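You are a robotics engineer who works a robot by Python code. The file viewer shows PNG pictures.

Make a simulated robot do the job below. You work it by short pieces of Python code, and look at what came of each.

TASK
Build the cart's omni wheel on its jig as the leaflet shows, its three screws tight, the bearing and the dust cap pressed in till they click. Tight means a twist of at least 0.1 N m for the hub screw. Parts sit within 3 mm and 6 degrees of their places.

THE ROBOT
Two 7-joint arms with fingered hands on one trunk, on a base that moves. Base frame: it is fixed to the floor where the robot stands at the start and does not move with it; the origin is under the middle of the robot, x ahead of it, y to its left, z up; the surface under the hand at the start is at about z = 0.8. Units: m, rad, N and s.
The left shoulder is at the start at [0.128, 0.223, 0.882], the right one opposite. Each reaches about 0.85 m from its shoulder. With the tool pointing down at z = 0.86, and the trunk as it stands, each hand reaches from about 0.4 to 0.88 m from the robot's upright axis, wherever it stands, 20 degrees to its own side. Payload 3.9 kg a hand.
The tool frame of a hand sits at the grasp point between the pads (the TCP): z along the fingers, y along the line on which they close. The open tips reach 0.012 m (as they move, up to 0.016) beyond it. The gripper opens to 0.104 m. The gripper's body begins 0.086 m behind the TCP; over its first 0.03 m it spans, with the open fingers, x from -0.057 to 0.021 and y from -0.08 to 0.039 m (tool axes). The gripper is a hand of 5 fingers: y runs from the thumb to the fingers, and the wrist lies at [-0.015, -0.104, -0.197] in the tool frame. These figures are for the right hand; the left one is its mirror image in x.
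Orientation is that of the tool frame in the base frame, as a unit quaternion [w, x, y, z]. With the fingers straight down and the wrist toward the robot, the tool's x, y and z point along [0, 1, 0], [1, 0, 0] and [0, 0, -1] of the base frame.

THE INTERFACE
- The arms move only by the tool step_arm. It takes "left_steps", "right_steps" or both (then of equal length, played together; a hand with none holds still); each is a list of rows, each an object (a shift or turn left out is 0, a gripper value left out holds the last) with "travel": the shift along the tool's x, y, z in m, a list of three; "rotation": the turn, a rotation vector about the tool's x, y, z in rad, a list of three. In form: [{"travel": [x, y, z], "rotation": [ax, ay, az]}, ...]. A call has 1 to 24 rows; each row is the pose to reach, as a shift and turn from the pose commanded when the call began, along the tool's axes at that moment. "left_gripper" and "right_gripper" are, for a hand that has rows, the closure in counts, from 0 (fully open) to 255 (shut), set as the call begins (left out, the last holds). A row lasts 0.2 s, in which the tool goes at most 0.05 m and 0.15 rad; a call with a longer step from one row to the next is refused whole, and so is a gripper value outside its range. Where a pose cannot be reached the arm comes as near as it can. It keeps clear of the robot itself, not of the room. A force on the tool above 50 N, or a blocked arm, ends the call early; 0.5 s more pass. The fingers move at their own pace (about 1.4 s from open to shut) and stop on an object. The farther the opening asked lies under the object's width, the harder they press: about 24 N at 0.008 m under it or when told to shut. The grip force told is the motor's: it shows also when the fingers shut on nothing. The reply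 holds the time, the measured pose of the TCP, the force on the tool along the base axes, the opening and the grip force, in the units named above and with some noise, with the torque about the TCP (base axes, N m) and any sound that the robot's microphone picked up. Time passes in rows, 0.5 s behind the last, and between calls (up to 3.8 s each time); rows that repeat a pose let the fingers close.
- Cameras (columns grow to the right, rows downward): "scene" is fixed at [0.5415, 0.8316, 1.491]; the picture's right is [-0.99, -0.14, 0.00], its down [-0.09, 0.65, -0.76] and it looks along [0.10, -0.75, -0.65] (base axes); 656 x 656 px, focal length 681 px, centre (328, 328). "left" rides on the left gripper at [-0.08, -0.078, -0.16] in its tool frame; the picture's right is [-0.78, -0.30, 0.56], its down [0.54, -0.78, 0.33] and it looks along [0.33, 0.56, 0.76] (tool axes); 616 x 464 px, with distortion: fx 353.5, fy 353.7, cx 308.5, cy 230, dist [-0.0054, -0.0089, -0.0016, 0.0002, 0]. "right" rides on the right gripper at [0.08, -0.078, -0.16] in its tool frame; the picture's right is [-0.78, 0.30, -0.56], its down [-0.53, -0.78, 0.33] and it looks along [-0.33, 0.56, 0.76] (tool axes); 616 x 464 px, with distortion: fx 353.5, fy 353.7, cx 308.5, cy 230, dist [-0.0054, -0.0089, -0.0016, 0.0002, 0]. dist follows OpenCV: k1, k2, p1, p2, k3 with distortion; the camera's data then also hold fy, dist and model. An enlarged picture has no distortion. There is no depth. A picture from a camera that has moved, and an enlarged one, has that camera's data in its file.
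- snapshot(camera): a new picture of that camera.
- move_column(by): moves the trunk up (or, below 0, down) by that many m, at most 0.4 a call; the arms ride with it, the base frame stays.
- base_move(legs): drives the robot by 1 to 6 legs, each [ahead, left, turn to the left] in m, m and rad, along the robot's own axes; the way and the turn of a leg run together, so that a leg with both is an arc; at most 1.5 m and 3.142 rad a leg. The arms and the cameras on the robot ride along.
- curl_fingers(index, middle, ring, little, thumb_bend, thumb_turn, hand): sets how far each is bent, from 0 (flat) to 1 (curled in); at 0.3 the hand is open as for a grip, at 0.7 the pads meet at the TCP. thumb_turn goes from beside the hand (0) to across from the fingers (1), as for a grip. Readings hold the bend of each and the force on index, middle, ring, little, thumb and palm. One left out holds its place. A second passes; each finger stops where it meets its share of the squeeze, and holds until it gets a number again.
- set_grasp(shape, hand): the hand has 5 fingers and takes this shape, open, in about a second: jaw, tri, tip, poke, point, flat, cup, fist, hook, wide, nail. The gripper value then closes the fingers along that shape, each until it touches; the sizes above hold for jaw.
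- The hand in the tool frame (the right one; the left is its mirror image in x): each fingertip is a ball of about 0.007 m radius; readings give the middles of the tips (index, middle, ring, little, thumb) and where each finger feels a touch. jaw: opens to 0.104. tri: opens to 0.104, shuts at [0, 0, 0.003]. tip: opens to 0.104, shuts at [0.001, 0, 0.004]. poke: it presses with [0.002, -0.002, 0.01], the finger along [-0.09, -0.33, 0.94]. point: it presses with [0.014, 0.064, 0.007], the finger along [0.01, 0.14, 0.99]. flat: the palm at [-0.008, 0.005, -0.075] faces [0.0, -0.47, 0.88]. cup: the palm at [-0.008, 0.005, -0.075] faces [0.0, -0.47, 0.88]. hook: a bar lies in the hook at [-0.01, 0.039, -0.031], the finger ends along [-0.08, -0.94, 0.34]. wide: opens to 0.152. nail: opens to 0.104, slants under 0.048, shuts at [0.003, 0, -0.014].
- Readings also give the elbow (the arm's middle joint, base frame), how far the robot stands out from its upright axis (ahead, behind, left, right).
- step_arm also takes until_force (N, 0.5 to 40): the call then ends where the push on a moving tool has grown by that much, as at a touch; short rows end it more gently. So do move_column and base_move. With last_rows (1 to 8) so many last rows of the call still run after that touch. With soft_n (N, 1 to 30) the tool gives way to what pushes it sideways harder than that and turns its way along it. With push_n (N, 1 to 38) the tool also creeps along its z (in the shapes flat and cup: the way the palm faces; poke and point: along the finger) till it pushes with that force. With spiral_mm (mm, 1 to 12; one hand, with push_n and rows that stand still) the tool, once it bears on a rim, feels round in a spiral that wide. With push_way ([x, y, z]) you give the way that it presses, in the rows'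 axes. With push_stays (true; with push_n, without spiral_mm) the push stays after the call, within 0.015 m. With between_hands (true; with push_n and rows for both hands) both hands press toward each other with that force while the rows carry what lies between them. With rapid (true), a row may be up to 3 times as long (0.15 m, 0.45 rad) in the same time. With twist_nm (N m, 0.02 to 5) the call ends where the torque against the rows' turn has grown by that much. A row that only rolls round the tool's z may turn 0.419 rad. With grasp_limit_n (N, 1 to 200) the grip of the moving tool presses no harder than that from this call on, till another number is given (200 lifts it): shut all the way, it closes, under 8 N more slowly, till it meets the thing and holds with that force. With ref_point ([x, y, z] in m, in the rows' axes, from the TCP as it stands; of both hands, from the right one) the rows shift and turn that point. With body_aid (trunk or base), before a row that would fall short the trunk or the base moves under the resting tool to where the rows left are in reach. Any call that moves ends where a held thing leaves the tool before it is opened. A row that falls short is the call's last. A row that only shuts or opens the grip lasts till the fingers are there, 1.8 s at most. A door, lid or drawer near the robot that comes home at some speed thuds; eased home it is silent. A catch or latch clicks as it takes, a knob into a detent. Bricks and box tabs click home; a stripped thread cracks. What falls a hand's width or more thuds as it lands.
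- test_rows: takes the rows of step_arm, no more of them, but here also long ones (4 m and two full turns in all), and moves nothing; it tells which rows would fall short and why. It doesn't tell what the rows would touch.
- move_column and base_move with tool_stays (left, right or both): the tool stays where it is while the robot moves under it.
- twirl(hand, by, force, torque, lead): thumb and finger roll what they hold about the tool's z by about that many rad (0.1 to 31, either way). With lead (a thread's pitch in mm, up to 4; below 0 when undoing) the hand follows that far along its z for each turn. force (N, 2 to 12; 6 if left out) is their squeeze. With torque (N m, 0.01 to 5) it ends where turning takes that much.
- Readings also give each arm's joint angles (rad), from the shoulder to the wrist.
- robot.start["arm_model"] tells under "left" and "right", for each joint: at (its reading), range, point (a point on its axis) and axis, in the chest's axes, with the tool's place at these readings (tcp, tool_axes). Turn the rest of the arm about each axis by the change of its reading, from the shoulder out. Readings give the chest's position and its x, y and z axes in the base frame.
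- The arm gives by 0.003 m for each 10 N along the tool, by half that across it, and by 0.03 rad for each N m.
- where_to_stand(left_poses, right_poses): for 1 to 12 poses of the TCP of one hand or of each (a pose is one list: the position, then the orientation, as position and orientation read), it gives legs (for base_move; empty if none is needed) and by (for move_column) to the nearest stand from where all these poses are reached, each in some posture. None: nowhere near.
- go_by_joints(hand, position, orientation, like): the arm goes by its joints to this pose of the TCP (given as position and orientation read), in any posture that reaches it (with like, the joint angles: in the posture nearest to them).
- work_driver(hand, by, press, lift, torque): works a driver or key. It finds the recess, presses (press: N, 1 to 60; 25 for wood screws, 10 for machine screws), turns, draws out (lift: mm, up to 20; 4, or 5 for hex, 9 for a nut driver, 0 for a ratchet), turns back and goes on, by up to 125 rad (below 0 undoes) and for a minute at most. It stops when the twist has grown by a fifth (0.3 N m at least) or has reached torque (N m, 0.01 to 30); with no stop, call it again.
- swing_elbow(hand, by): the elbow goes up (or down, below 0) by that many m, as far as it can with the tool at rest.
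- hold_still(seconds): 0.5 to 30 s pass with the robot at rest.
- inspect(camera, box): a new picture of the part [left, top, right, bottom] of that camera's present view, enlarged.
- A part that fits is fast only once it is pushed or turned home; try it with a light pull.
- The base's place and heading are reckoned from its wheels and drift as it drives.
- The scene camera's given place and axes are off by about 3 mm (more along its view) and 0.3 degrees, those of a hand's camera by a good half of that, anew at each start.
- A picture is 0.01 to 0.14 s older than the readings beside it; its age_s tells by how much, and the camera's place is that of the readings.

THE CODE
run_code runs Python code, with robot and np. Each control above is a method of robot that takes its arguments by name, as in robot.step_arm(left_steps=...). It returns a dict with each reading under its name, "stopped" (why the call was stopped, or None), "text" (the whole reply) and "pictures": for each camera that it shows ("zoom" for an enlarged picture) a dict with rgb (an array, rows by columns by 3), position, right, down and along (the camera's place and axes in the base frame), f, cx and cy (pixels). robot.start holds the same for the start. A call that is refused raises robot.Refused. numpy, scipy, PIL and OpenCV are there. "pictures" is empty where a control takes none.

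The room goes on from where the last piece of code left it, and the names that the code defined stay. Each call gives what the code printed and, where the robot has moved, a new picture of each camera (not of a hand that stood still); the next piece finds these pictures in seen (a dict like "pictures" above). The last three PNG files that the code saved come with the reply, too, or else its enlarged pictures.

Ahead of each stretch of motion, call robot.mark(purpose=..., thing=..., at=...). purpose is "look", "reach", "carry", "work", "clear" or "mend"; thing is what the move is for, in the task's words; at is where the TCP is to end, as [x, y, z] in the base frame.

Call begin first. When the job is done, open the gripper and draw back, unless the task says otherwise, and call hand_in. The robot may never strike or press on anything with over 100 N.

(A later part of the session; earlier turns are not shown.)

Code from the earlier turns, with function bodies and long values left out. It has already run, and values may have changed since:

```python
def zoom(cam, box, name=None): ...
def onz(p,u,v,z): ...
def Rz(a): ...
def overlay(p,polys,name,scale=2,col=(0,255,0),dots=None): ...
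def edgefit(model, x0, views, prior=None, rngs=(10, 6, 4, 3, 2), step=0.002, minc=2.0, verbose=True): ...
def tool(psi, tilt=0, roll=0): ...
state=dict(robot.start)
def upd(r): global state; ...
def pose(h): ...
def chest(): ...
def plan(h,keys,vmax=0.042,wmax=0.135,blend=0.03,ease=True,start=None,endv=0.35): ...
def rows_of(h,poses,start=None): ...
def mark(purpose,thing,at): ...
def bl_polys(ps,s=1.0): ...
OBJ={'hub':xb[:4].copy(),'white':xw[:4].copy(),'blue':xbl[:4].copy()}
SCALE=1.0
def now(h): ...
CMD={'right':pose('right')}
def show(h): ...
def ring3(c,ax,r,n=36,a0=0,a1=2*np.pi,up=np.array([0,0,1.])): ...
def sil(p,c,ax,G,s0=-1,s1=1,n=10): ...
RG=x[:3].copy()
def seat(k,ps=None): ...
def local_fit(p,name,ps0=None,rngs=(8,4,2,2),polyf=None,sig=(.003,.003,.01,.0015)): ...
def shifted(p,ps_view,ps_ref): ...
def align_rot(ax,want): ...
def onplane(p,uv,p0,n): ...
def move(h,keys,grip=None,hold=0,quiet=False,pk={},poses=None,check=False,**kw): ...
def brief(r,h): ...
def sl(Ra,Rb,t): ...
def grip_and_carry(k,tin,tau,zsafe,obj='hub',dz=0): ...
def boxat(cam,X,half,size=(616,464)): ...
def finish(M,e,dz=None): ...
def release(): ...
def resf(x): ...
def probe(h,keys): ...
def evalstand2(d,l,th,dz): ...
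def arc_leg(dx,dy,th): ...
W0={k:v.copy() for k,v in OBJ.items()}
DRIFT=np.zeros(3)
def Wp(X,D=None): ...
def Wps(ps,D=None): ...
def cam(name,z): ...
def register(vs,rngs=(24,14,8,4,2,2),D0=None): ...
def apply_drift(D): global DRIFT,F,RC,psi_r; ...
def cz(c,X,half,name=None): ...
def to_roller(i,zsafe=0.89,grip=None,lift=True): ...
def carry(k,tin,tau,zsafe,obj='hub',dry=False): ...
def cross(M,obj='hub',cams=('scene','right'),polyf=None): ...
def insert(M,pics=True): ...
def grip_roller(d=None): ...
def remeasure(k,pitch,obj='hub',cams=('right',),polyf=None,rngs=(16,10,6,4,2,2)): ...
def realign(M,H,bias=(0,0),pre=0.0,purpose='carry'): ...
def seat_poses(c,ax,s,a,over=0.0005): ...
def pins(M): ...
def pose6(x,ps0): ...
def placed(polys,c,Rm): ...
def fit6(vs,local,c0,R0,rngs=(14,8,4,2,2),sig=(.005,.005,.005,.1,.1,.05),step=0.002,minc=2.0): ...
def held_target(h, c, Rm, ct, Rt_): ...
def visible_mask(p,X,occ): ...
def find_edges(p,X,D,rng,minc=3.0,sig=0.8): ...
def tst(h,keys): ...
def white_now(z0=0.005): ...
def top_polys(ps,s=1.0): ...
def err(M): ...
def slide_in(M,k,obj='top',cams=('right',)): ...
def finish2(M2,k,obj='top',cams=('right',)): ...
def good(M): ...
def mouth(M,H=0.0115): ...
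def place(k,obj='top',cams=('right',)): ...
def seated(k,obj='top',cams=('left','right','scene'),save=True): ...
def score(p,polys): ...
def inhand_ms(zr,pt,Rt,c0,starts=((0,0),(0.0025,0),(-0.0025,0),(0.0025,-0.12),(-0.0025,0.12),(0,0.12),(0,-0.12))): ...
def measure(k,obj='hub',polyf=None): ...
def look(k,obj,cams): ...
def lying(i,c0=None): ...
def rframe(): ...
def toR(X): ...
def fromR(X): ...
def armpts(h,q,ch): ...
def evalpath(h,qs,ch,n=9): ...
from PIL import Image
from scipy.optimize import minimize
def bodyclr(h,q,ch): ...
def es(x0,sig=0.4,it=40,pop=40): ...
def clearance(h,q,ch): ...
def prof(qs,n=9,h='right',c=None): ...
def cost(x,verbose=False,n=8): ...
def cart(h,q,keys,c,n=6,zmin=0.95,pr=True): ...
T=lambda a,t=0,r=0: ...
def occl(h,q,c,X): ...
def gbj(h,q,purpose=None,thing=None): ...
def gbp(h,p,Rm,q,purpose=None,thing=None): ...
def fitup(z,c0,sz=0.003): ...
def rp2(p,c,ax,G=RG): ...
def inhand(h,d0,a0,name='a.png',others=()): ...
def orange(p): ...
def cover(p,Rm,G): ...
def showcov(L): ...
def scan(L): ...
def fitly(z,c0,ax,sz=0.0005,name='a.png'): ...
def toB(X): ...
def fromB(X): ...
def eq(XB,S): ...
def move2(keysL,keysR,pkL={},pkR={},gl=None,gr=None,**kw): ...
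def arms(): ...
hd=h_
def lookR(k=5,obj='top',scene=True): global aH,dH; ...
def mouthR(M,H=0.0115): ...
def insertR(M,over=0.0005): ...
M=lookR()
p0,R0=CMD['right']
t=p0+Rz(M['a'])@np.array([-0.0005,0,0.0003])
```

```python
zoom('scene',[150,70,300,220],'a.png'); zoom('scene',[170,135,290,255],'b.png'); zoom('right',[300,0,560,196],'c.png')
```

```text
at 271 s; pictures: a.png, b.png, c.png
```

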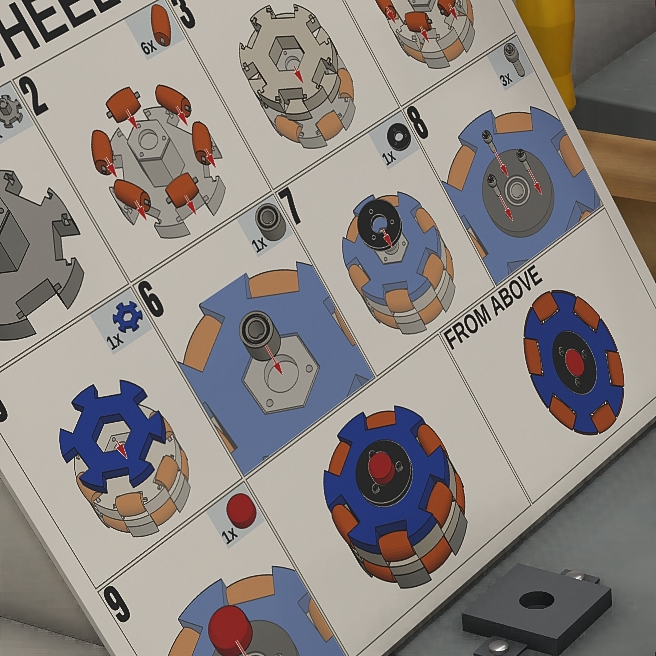

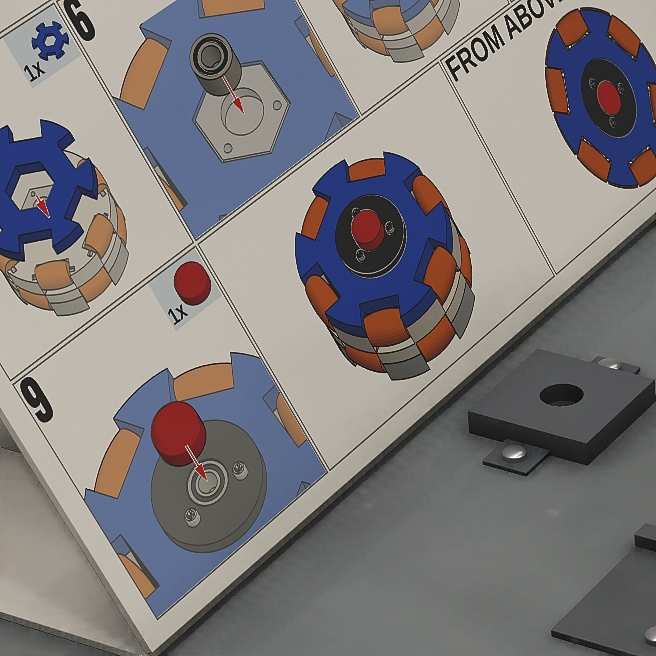

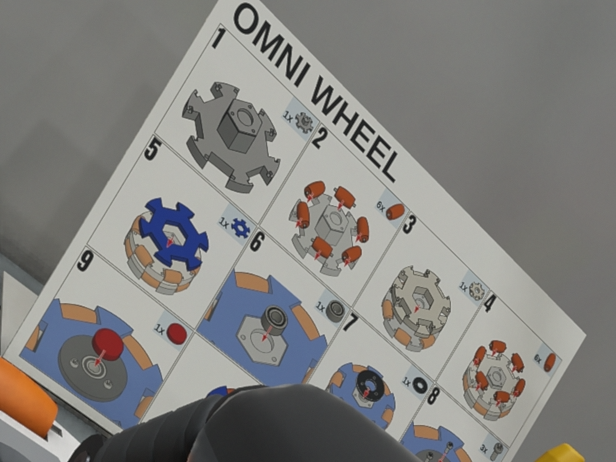

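```python
ps=OBJ['blue']; an=ps[2]+4*np.pi/3; print(np.degrees(an-hd)); Rb=tool(an+np.pi,0.03)
def web(ps,an): return np.array([ps[0]+0.0507*np.cos(an),ps[1]+0.0507*np.sin(an),0.8128])
g=web(ps,an); p0,R0=CMD['right']
keys=[(p0+[0,0,0.03]-0.008*R0[:,2],R0),(np.r_[p0[:2]*0.85+g[:2]*0.15,0.925],sl(R0,Rb,0.15)),(np.r_[p0[:2]*0.25+g[:2]*0.75,0.90],sl(R0,Rb,0.8)),(g+[0,0,0.05],Rb),(g+[0,0,0.028],Rb)]
mark('reach','blue top plate',keys[-1][0])
r=move('right',keys,pk=dict(vmax=0.038,blend=0.015,endv=0.25),grip=133,check=True); arms(); show('right'); print(state['right_fingertips'])
vs=[cam('right',zoom('right',b)) for b in([60,170,386,414],[200,60,526,304])]
psb=edgefit(lambda x:[(dict(v),bl_polys(x,SCALE)) for v in vs],ps,vs,prior=lambda x:(x-ps)/np.array((.003,.003,.01,.001)),rngs=(10,5,3,2),step=0.002); print(psb,(psb-ps)*1000)
overlay(vs[0],bl_polys(psb,SCALE),'a.png',1.1)
```

```text
202.07612678555077
t=274.6 stop= p=[ 0.4894 -0.2727  0.8394] F=[0.0, 1.4, 0.1] T=[0.02, -0.01, -0.01] w=0.0475 gf=0.1 ff=[0.1, 0.1, 0.0, 0.0, 0.1, 0.0]
   | stops so far: 1
left q [0.674, 1.154, -0.34, 1.566, 0.689, -1.168, 0.698] elbow B [0.065 0.372 1.023] tcp B [0.49  0.413 0.922]
right q [0.586, 0.887, -0.482, 1.976, 0.885, -1.246, 0.265] elbow B [ 0.097 -0.615  0.942] tcp B [ 0.433 -0.396  0.839]
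now [ 0.4894 -0.2732  0.8387] off cmd mm [-1.  -1.7 -2.1] mrad [-2.3  1.1  0.4]
[[0.0083, 0.0309, 0.0034], [-0.0084, 0.0323, 0.0038], [-0.0248, -0.0065, -0.0558], [-0.0359, -0.0078, -0.0615], [-0.0009, -0.0332, 0.0032]]
n [248, 246] rms 0.20001075499400664
[ 0.5418 -0.2696 -0.9803  0.8135] [ 0.8244 -1.2582  2.629   0.2286]
at 275 s; pictures: scene, right, a.png
```

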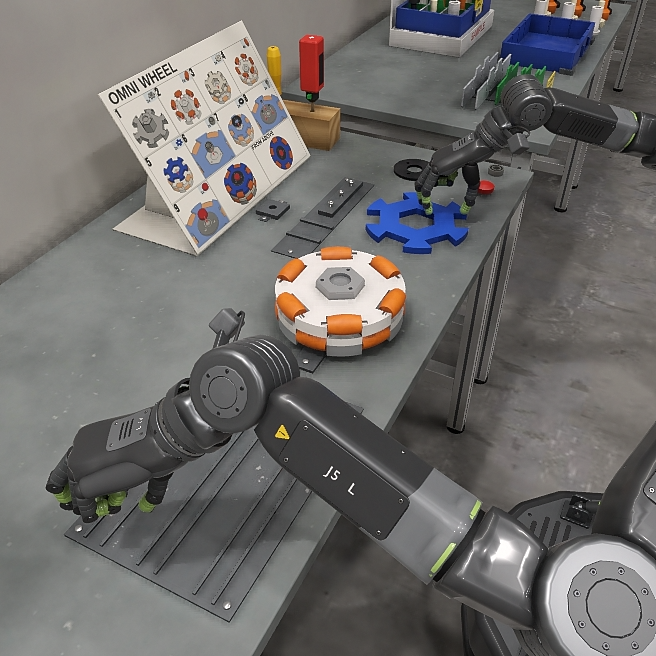

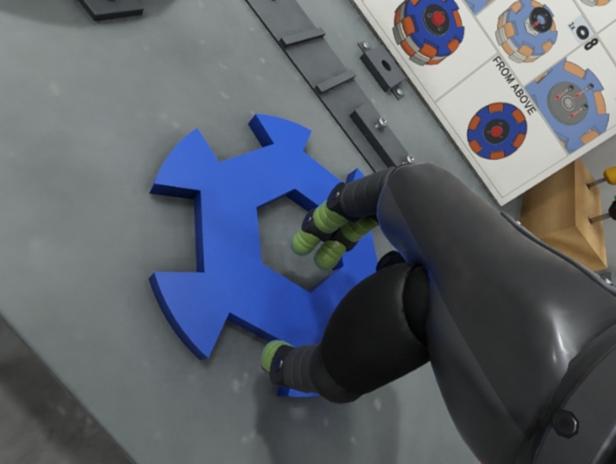

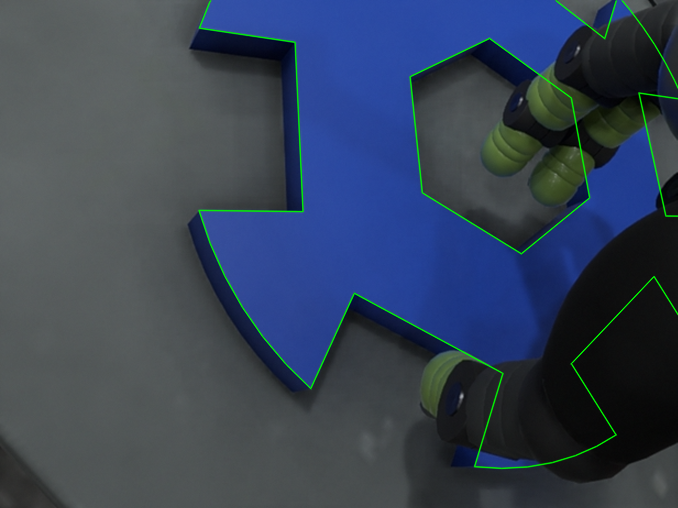

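```python
pst=local_fit(cz('scene',np.r_[OBJ['top'][:2],OBJ['top'][3]],75),'top'); print((pst-OBJ['top'])*1000)
ims=[]
for k in(1,3,5,7,9,11):
    s,a=seat(k,pst); v=dict(cz('scene',s,28),orange=1); ax=Rz(a)[:,1]; ax=ax*np.sign(ax@(s-v['position']))
    def polys(x):
        c=s+Rz(a)@x; up_=np.array([0,0,1.])
        return [ring3(c+sg*ax*RG[0]/2,ax,RG[2],16,0.35,np.pi-0.35,up=up_) for sg in(1,-1)]+sil(v,c,ax,RG,-0.9,0.9)
    x=edgefit(lambda x:[(dict(v),polys(x))],np.array([0,0,-0.0005]),[v],prior=lambda x:(x-[0,0,-0.0005])/np.array([.0002,.003,.0002]),rngs=(14,8,4,2),step=0.001,minc=1.5,verbose=False)
    print(k,(x*1000).round(2)); overlay(v,polys(x)+top_polys(pst,SCALE),'t.png',0.6); ims.append(np.array(Image.open('t.png')))
Image.fromarray(np.vstack([np.hstack(ims[:3]),np.hstack(ims[3:])])).save('a.png')
import os; os.remove('t.png')
```

```text
n [373] rms 0.2161027452867047
[0.0455 0.8712 0.3998 0.1838]
1 [-0.33  0.35 -0.48]
3 [-0.08  0.29 -0.55]
5 [-0.31 -0.56 -0.53]
7 [-0.54  0.67 -1.03]
9 [-0.41  0.77 -1.17]
11 [-0.71 -0.   -1.08]
at 275 s; pictures: a.png
```

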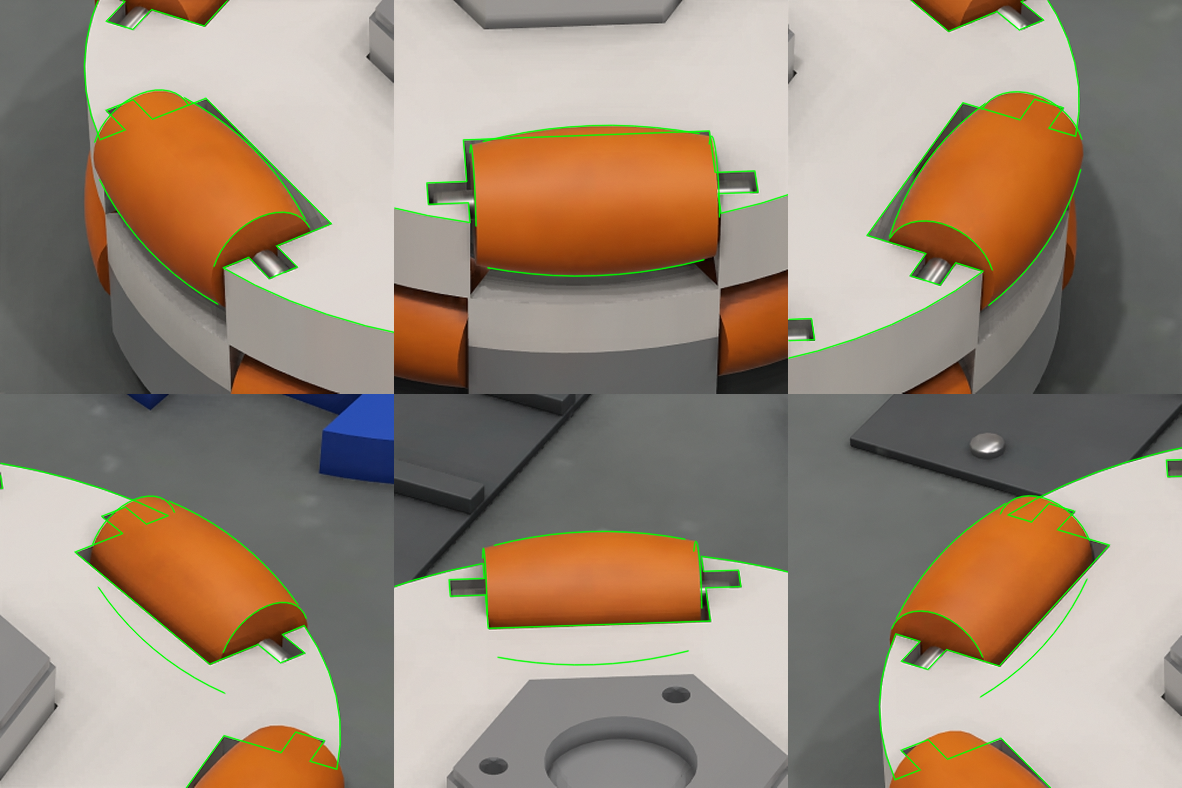

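```python
toff=np.array([0.35,0.29,-0.56,0.67,0.77,0.0])/1000; A_=np.array([[-np.sin(seat(k,pst)[1]),np.cos(seat(k,pst)[1]),0.0851] for k in(1,3,5,7,9,11)])
o=minimize(lambda x:(((A_@(x/1000)-toff)*1000)**6).sum(),np.zeros(3)); DB=o.x/1000; print(o.x,(A_@DB-toff)*1000)
an=psb[2]+4*np.pi/3; Rb=tool(an+np.pi,0.03); g=web(psb,an)+Rb@np.array([0,0.0008,0])
p0,R0=CMD['right']; pt,Rt=now('right'); t=g+(p0-pt)*[0.6,0.6,0]
mark('reach','blue top plate',g)
r=move('right',None,poses=[(t+[0,0,z_],Rb) for z_ in(0.019,0.010,0.005,0.0025,0.0005,-0.0015,-0.003)],until_force=2.5); show('right'); print(g,state['right_fingertips'])
cz('right',g,90,'a.png'); cz('scene',g,40,'b.png')
```

```text
[0.2871 0.1603 1.9006] [-0.26   -0.442   0.4797 -0.4365 -0.2945  0.4038]
t=276.9 stop=stopped in row 7 (right hand): the force on the tool changed p=[ 0.4905 -0.2728  0.813 ] F=[0.1, -0.3, -0.8] T=[0.02, 0.0, -0.03] w=0.0481 gf=0.1 ff=[0.0, 0.0, 0.1, 0.0, 0.1, 0.0]
   | stops so far: 1
now [ 0.4907 -0.2722  0.8127] off cmd mm [-1.9 -0.2 -0.3] mrad [-3.2  2.6 -4.2]
[ 0.492  -0.2729  0.8128] [[0.0083, 0.0309, 0.0034], [-0.0084, 0.0323, 0.0038], [-0.0248, -0.0065, -0.0558], [-0.0359, -0.0078, -0.0615], [-0.0009, -0.0332, 0.0032]]
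at 277 s; pictures: scene, right, a.png, b.png
```

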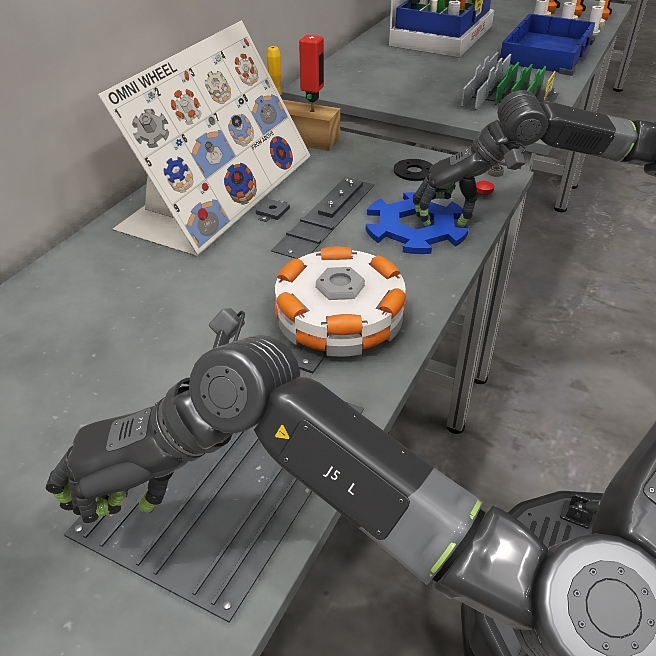

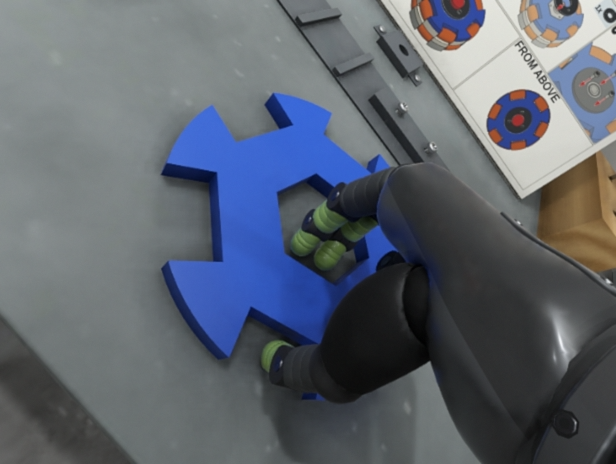

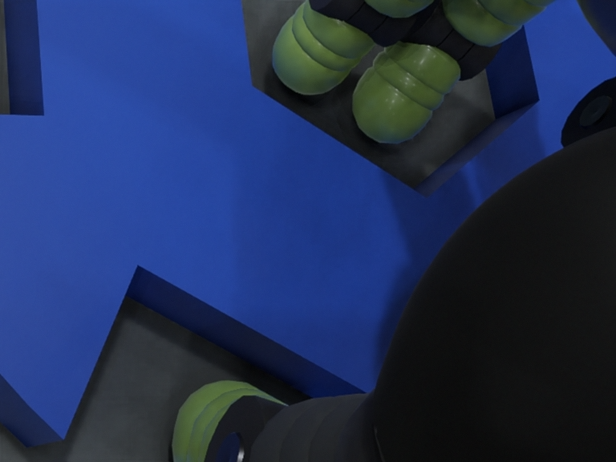

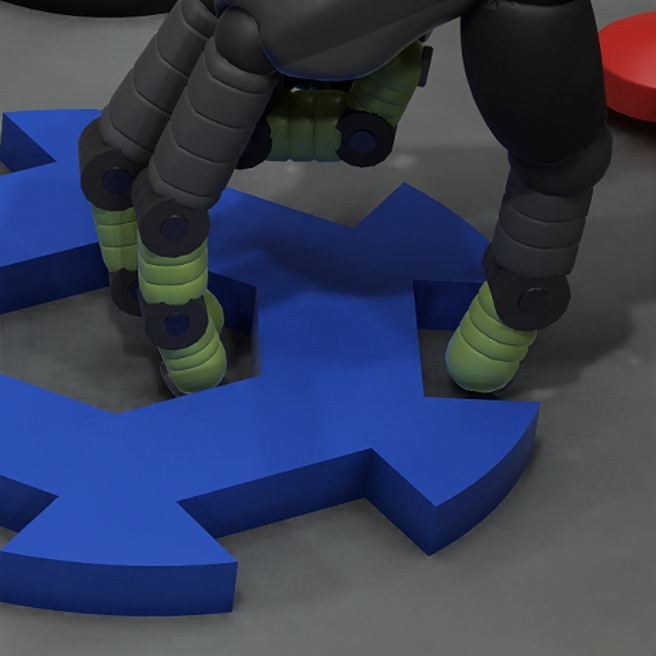

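```python
p0,R0=CMD['right']; t=p0+[0,0,0.0004]
mark('reach','blue top plate',t)
r=move('right',None,poses=[(t,R0)],hold=4,grip=255,grasp_limit_n=20); print(state['right_fingertips']); show('right')
def blue_local(): 
    return [np.array(P)-[0,0,0] for P in bl_polys([0,0,0,0],SCALE)]
def fit_blue(c0,R0,scene=False,name='a.png',boxes=([110,150,436,394],[200,40,526,284])):
    vs=[cam('right',zoom('right',b)) for b in boxes]
    c,Rm=fit6(vs,blue_local(),c0,R0,sig=(.003,.003,.002,.05,.05,.05)); overlay(vs[0],placed(blue_local(),c,Rm),name,1.1); return c,Rm,vs
cb,Rb_,_=fit_blue(np.r_[psb[:2],psb[3]],Rz(psb[2])); pt,Rt=now('right'); cbH=Rt.T@(cb-pt); RbH=Rt.T@Rb_; print(cb,Rb_[:,2],cbH*1000)
```

```text
t=279.4 stop= p=[ 0.4933 -0.2716  0.8127] F=[-0.5, -1.0, 1.1] T=[-0.01, 0.01, -0.06] w=0.0261 gf=19.9 ff=[11.3, 9.1, 0.0, 0.0, 21.0, 0.0]
   | right_mean force: [-0.28, -0.14, 0.11]
   | right_touch: [[0.0092, 0.0153, 0.004], [-0.0083, 0.0161, 0.0039], -, -, [0.0004, -0.02, 0.0028]]
   | stops so far: 1
[[0.0087, 0.0206, 0.0056], [-0.0084, 0.021, 0.0034], [-0.0246, -0.0041, -0.0663], [-0.0375, -0.0053, -0.0709], [-0.0002, -0.0239, 0.0033]]
now [ 0.4923 -0.2717  0.8144] off cmd mm [-0.4  0.2  1. ] mrad [-1.7  0.8 -2.9]
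n [248, 255] rms 0.2281945688234924
[ 0.5421 -0.2692  0.8148] [ 0.0002 -0.0021  1.    ] [-0.673  49.8768  1.0298]
at 279 s; pictures: scene, right, a.png
```

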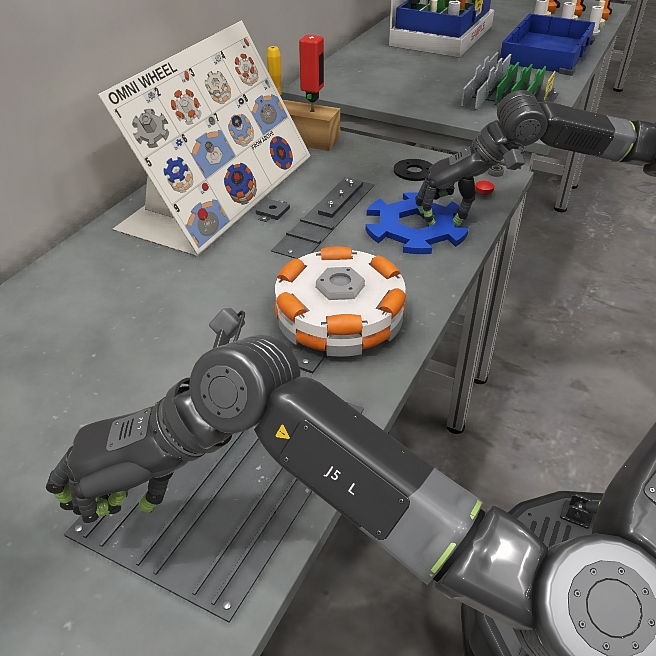

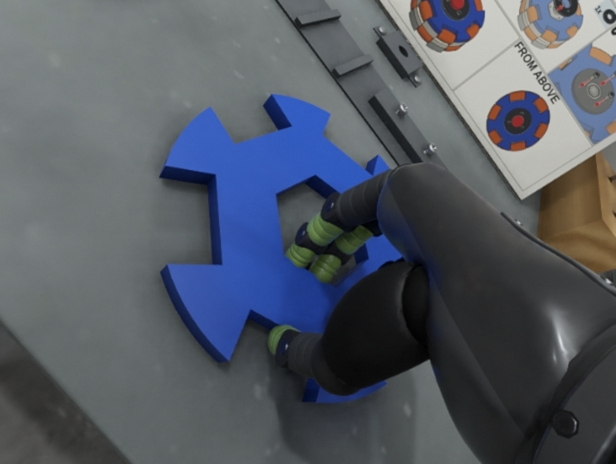

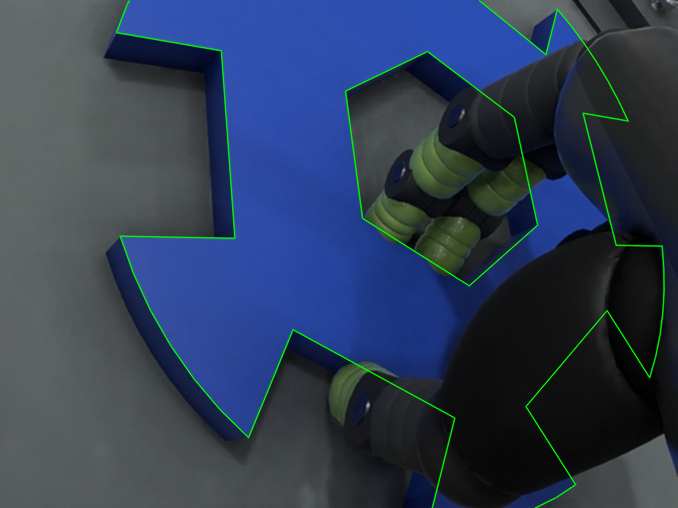

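```python
p0,R0=CMD['right']; mark('carry','blue top plate',p0+[0,0,0.03])
r=move('right',None,poses=[(p0+[0,0,z_],R0) for z_ in(0.003,0.011,0.022,0.03)]); print(state['right_fingertips'])
pt,Rt=now('right'); cb,Rb_,_=fit_blue(pt+Rt@cbH,Rt@RbH); cbH=Rt.T@(cb-pt); RbH=Rt.T@Rb_; print(cb,Rb_[:,2],cbH*1000)
```

```text
t=280.6 stop= p=[ 0.4914 -0.273   0.8421] F=[0.0, 0.0, -2.0] T=[-0.02, 0.1, 0.02] w=0.0257 gf=20.3 ff=[11.2, 9.5, 0.1, 0.1, 20.6, 0.0]
   | right_touch: [[0.0088, 0.0158, 0.0042], [-0.0088, 0.0169, 0.0046], -, -, [0.0, -0.0187, 0.003]]
   | stops so far: 1
[[0.0087, 0.0206, 0.0056], [-0.0084, 0.021, 0.0034], [-0.0256, -0.0048, -0.0662], [-0.0375, -0.0053, -0.0709], [-0.0002, -0.0239, 0.0033]]
n [247, 249] rms 0.280344571744705
[ 0.5415 -0.2696  0.8429] [0.0234 0.0094 0.9997] [-0.1665 50.1753  2.2162]
at 281 s; pictures: scene, right, a.png
```

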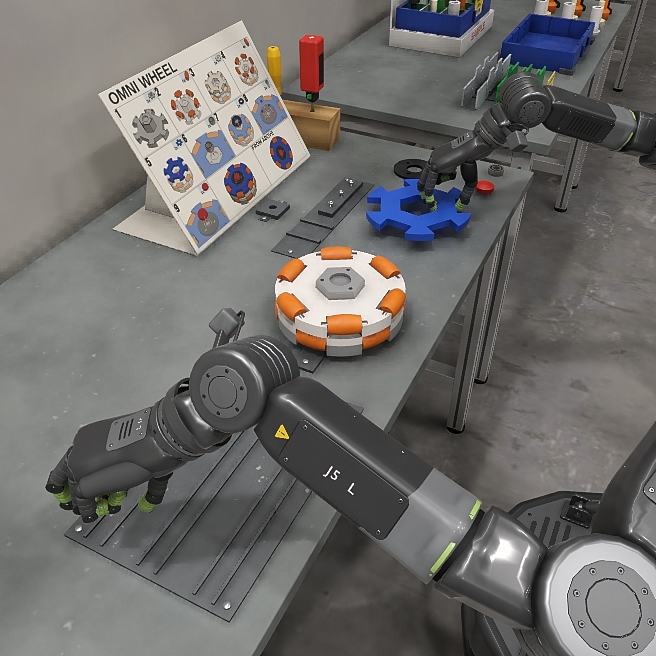

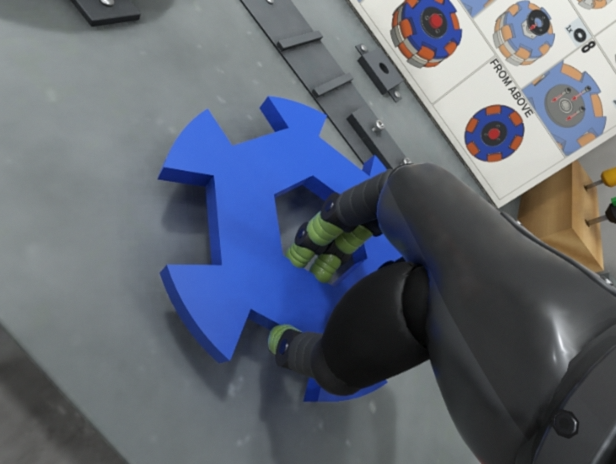

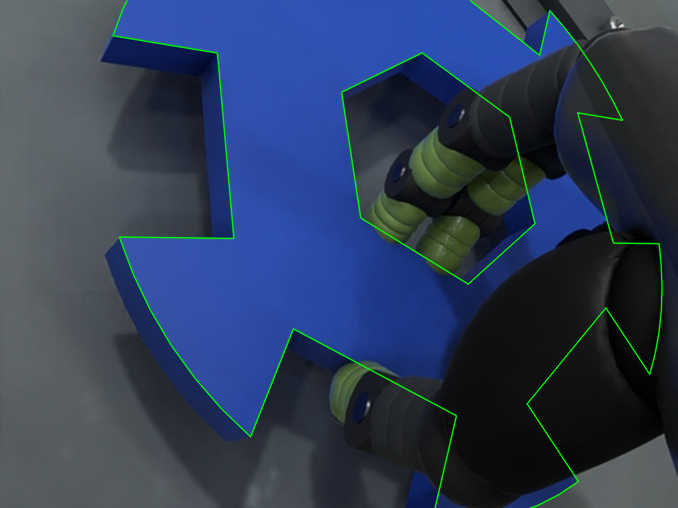

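```python
pst=OBJ['top']; yawT=pst[2]+5*np.pi/6-4*np.pi/3+DB[2]; cT=np.r_[pst[:2]+DB[:2],0.880+0.013+0.012]
pe,Re=held_target('right',cb,Rb_,cT,Rz(yawT)); p0,R0=CMD['right']; print(pe,np.degrees(np.arctan2(Re[1,1],Re[0,1])-hd))
keys=[(np.r_[p0[:2]*0.9+pe[:2]*0.1,0.90],sl(R0,Re,0.1)),(np.r_[p0[:2]*0.68+pe[:2]*0.32,0.928],sl(R0,Re,0.4)),(np.r_[p0[:2]*0.05+pe[:2]*0.95,0.925],Re),(pe,Re)]
mark('carry','blue top plate onto the hub',pe)
r=move('right',keys,pk=dict(vmax=0.028,blend=0.015,endv=0.25),check=True); arms(); print(state['right_fingertips'])
pt,Rt=now('right'); cb,Rb_,vs=fit_blue(pt+Rt@cbH,Rt@RbH); cbH=Rt.T@(cb-pt); RbH=Rt.T@Rb_; print(cb,Rb_[:,2],cbH*1000)
cz('scene',cb,75,'b.png')
```

```text
[0.5981 0.046  0.9043] -0.5853837509277953
t=282.1 stop=stopped in row 6 (right hand): the held thing left the tool; p=[ 0.5124 -0.2098  0.9127] F=[0.2, -0.7, -0.2] T=[0.06, 0.01, 0.02] w=0.0041 gf=0.0 ff=[0.1, 0.0, 0.1, 0.0, 0.0, 0.0]
   | stops so far: 1
left q [0.674, 1.154, -0.34, 1.567, 0.689, -1.169, 0.698] elbow B [0.065 0.372 1.023] tcp B [0.49  0.412 0.924]
right q [0.829, 0.712, -0.567, 2.072, 0.778, -1.562, 0.517] elbow B [ 0.16  -0.574  0.949] tcp B [ 0.434 -0.329  0.913]
[[0.0083, 0.0083, 0.0035], [-0.0084, 0.0107, 0.0044], [-0.0251, -0.0071, -0.0561], [-0.0357, -0.0087, -0.0626], [0.0002, -0.0106, 0.0035]]
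n [91, 67] rms 0.5263929578142277
[ 0.5622 -0.212   0.9088] [0.0723 0.0499 0.9961] [ 0.6077 50.6398  4.6019]
at 282 s; pictures: scene, right, a.png, b.png
```

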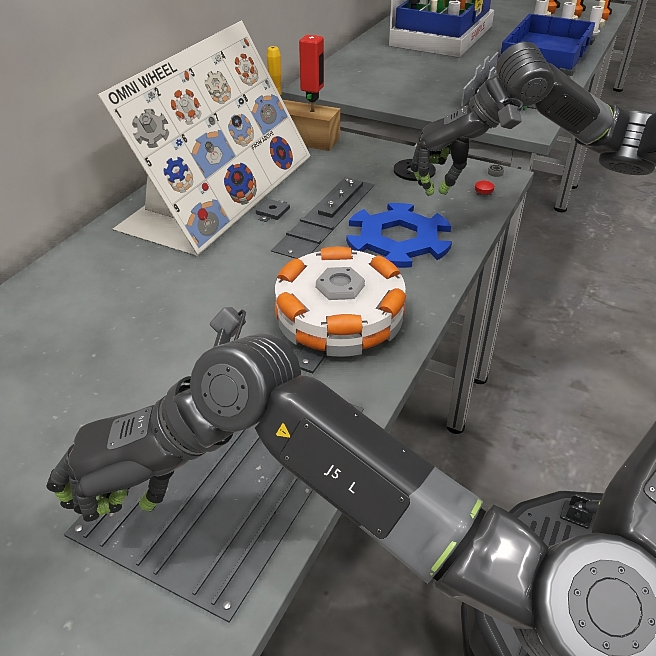

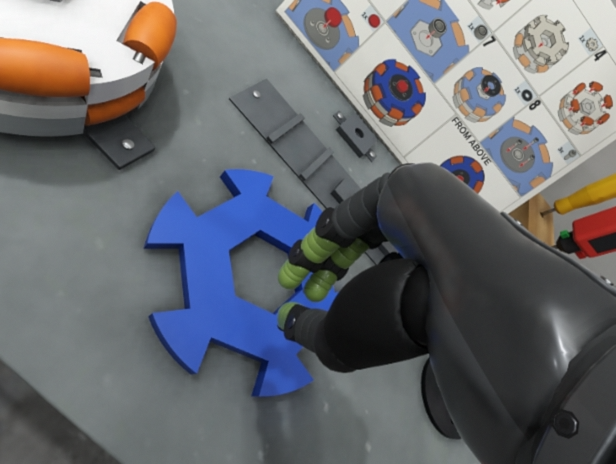

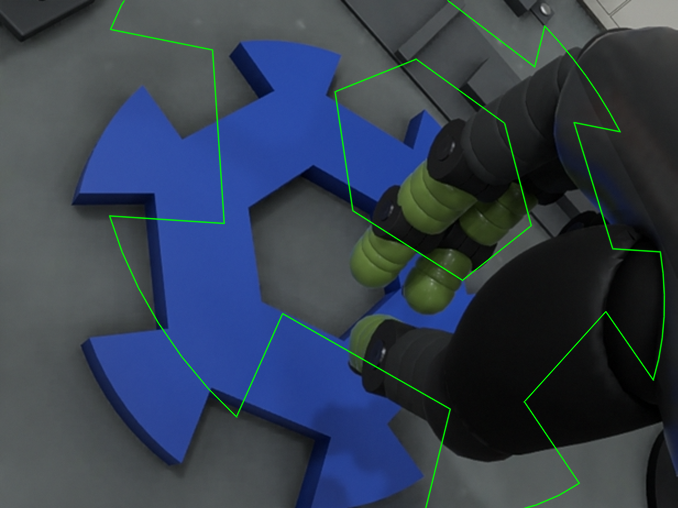

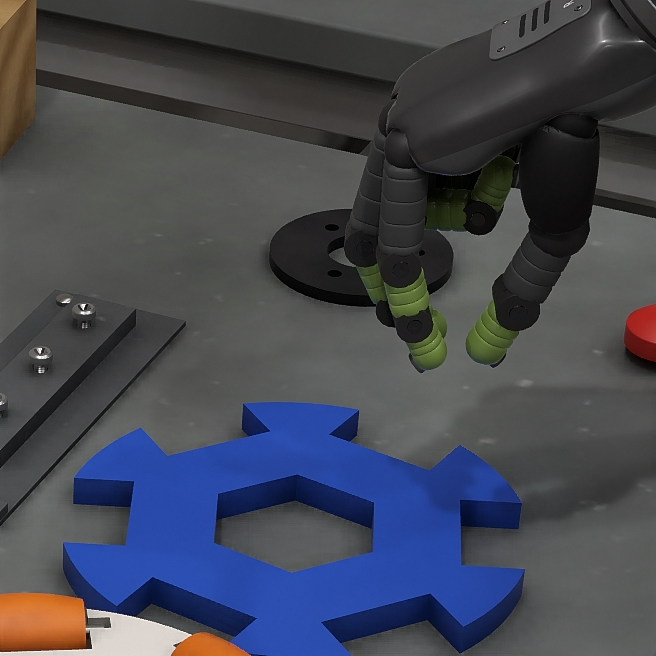

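```python
v1=cam('right',zoom('right',[120,160,440,401])); v2=cz('scene',np.array([0.56,-0.21,0.81]),62)
c0=onz(cam('scene',robot.snapshot(camera='scene')['pictures']['scene']),399,231,0.8132); print(c0)
best=[]
for yaw in np.radians(np.arange(-90,-30,6)):
    x=edgefit(lambda x:[(dict(v),bl_polys(x,SCALE)) for v in(v1,v2)],np.r_[c0[:2],yaw,0.8132],[v1,v2],prior=lambda x:(x[3:]-0.8135)/0.0005,rngs=(24,14,8,4,2),step=0.003,verbose=False)
    best.append((score(dict(v1),bl_polys(x,SCALE)),x))
best.sort(key=lambda b:-b[0]); psb=best[0][1]; print(best[:2]); overlay(v1,bl_polys(psb,SCALE),'a.png',1.1); overlay(v2,bl_polys(psb,SCALE),'b.png',1.1)
print('robot',toR(np.r_[psb[:2],0.81]),'teeth rel',np.degrees(psb[2]+np.pi/6-hd)%60, 'hub',toR(np.r_[OBJ['top'][:2],0.88]),np.degrees(OBJ['top'][2]-hd)%60)
zoom('scene',[295,160,385,250],'c.png')
```

```text
[ 0.5705 -0.2205  0.8132]
[(782, array([ 0.5702, -0.2249, -1.0048,  0.8118])), (778, array([ 0.5702, -0.2249, -1.0048,  0.8118]))]
robot [ 0.5509 -0.1828  0.81  ] teeth rel 50.8230697735749 hub [0.541  0.0809 0.88  ] 30.146247491411984
at 282 s; pictures: a.png, b.png, c.png
```

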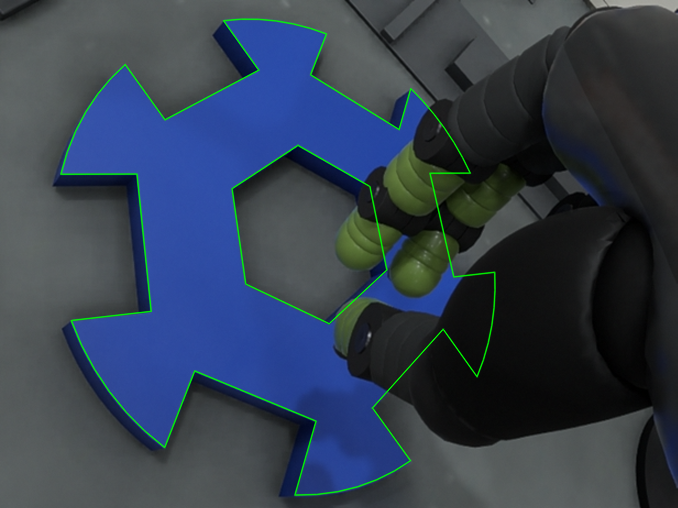

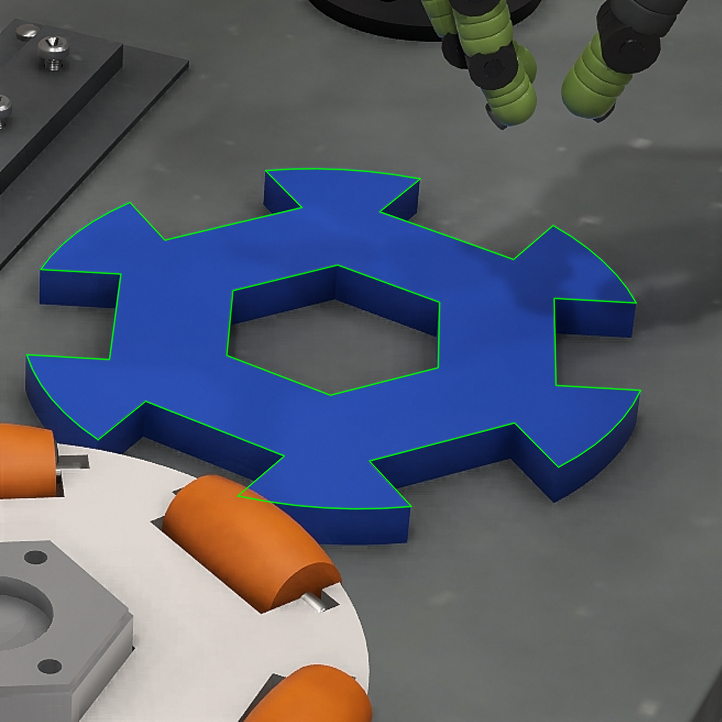

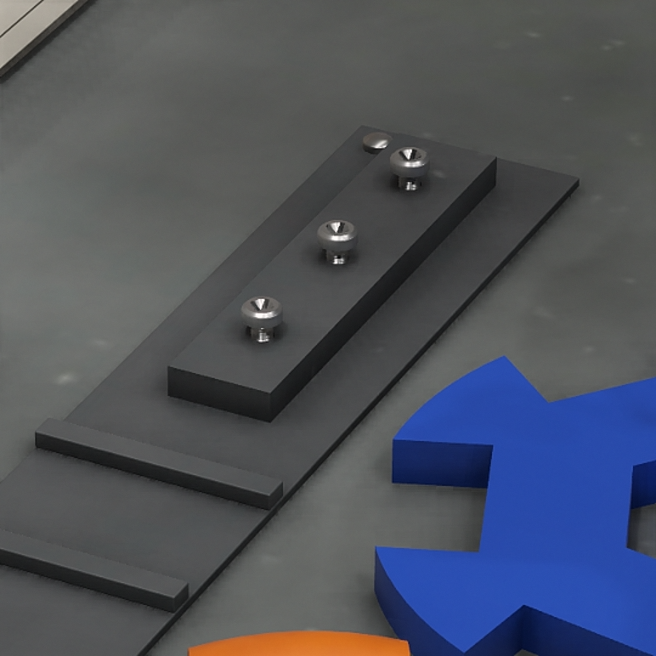

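```python
OBJ['blue']=psb.copy(); OBJ['blue'][3]=0.8125
def unW(ps):
    c_=np.r_[W0['hub'][:2],0]; X=(np.r_[ps[:2],0]-c_-np.r_[DRIFT[:2],0])@Rz(DRIFT[2])+c_; return np.array([X[0],X[1],ps[2]-DRIFT[2],ps[3]])
W0['blue']=unW(OBJ['blue'])
def necks(c,at,z):
    # at: direction of the right hand's (far) tooth
    u=Rz(at)[:,0]; return {'right':(np.r_[(c+0.0748*u[:2]),z],tool(at+np.pi/2)),'left':(np.r_[(c-0.0748*u[:2]),z],tool(at-np.pi/2))}
at0=psb[2]+np.pi/6; at0=hd+((at0-hd+np.pi/6)%(np.pi/3))-np.pi/6; print(np.degrees(at0-hd))
at1=OBJ['top'][2]; at1=hd+((at1-hd+np.pi/3)%(np.pi/3))-np.pi/3; print(np.degrees(at1-hd))
def tst2(kl,kr,n=None):
    pl=plan('left',kl,start=CMD['left'],vmax=0.09,wmax=0.3,ease=False); pr_=plan('right',kr,start=CMD['right'],vmax=0.09,wmax=0.3,ease=False)
    return pl,pr_
for fw in (0.06,):
    sh=Rz(hd)@[-fw,0,0]; N0=necks(psb[:2]+sh[:2],at0,0.812); N1=necks(OBJ['top'][:2]+sh[:2],at1,0.885)
    rows={}
    for h in('left','right'):
        a=CMD[h]; seq=[]
        ks=[(N0[h][0]+[0,0,0.13],N0[h][1]),N0[h],(N0[h][0]+[0,0,0.1],N0[h][1]),(N1[h][0]+[0,0,0.03],N1[h][1]),N1[h]]
        for b,n in zip(ks,(9,2,2,5,1)):
            seq+=[(a[0]+(b[0]-a[0])*t,sl(a[1],b[1],t)) for t in np.arange(1,n+1)/n]; a=b
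        rows[h+'_steps']=rows_of(h,seq,CMD[h])
        qs=cart(h,np.array(state[h+'_joint angles']),ks,chest(),pr=False,zmin=0.3); print(h,[q.round(2) for q in(qs[2],qs[5])])
    print(robot.test_rows(**rows)['text'])
```

```text
-9.176930226425103
-29.85375250858801
left [array([ 1.2 ,  0.02, -1.31,  1.33,  1.4 , -1.12, -0.57]), array([ 1.37,  0.74, -1.31,  1.68,  1.97, -1.42, -1.21])]
right [array([ 1.11,  0.6 , -0.93,  1.16,  1.6 , -1.33, -1.07]), array([ 1.38,  0.3 , -1.29,  1.4 ,  1.28, -1.07, -0.01])]
every row is in reach
left fingertips at the last pose, as now bent (base frame): [[0.51, 0.092, 0.88], [0.522, 0.077, 0.88], [0.559, 0.09, 0.939], [0.568, 0.083, 0.946], [0.559, 0.123, 0.881]]
right fingertips at the last pose, as now bent (base frame): [[0.636, 0.003, 0.881], [0.65, -0.009, 0.881], [0.648, -0.032, 0.941], [0.655, -0.041, 0.947], [0.628, -0.016, 0.882]]
at 282 s; pictures: scene
```

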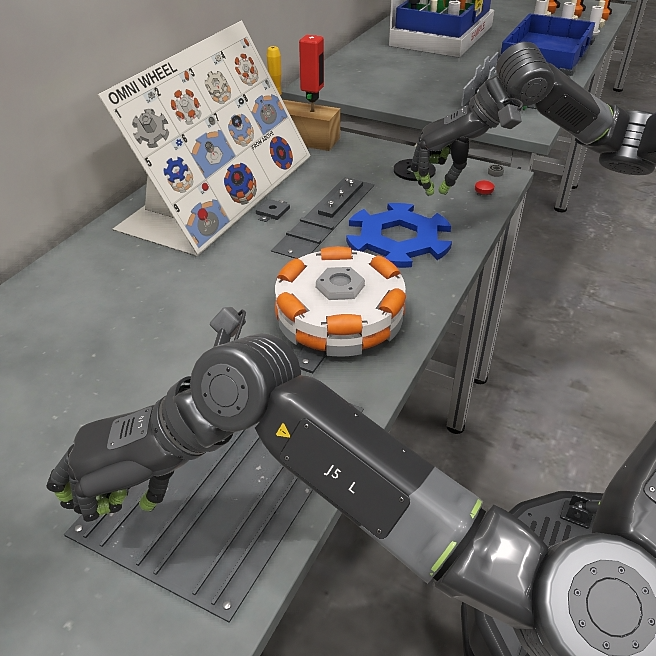

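```python
mark('mend','blue top plate, with both hands',pose('right')[0]+Rz(hd)@[0.06,0,0])
r=upd(robot.base_move(legs=[[0.06,0.0,0.0]])); brief(r,'right')
try: r=upd(robot.set_grasp(shape='tip',hand='both'))
except robot.Refused as e:
    print(e); r=upd(robot.set_grasp(shape='tip',hand='right')); r=upd(robot.set_grasp(shape='tip',hand='left'))
for h in('left','right'): CMD[h]=pose(h); print(state[h+'_shape'],state[h+'_fingertips'],state[h+'_bend'])
o_,Rr_,h_=rframe(); hd=h_; print(state['robot x, y, heading'],toB(o_)); arms()
vb=cz('right',np.r_[OBJ['blue'][:2],0.81],150); vt=cam('right',zoom('right',[0,0,240,180]))
D=register([('blue',vb),('top',vt)],rngs=(14,8,4,2,2))
```

```text
t=283.7 stop= p=[ 0.5694 -0.2303  0.9119] F=[-0.2, 0.9, 0.0] T=[0.02, 0.0, -0.01] w=0.0001 gf=19.8 ff=[0.0, 0.0, 0.0, 0.0, 0.0, 0.1]
   | stops so far: 1
no such shape or hand
tip [[-0.0007, 0.0578, 0.0026], [0.0088, -0.0046, -0.0444], [0.0247, -0.0071, -0.055], [0.0366, -0.0089, -0.0622], [0.0, -0.0585, 0.0021]] [0.31, 0.92, 0.95, 0.96, 0.34, 0.97]
tip [[0.0001, 0.0584, 0.0016], [-0.0091, -0.0036, -0.0474], [-0.0252, -0.007, -0.0554], [-0.0366, -0.0078, -0.0624], [0.0005, -0.0601, 0.0016]] [0.31, 0.93, 0.95, 0.96, 0.32, 0.97]
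[0.1606, 0.1031, -0.322] [ 0.0008 -0.1457  0.    ]
left q [0.674, 1.154, -0.34, 1.566, 0.689, -1.169, 0.698] elbow B [0.127 0.377 1.016] tcp B [0.551 0.414 0.921]
right q [0.829, 0.712, -0.567, 2.07, 0.778, -1.562, 0.515] elbow B [ 0.22  -0.574  0.951] tcp B [ 0.495 -0.33   0.912]
n [249, 10] rms 0.22598738331151372
drift [0.0055 0.0086 0.0092 0.0015]
at 288 s; pictures: scene, right, left, a.png, b.png
```

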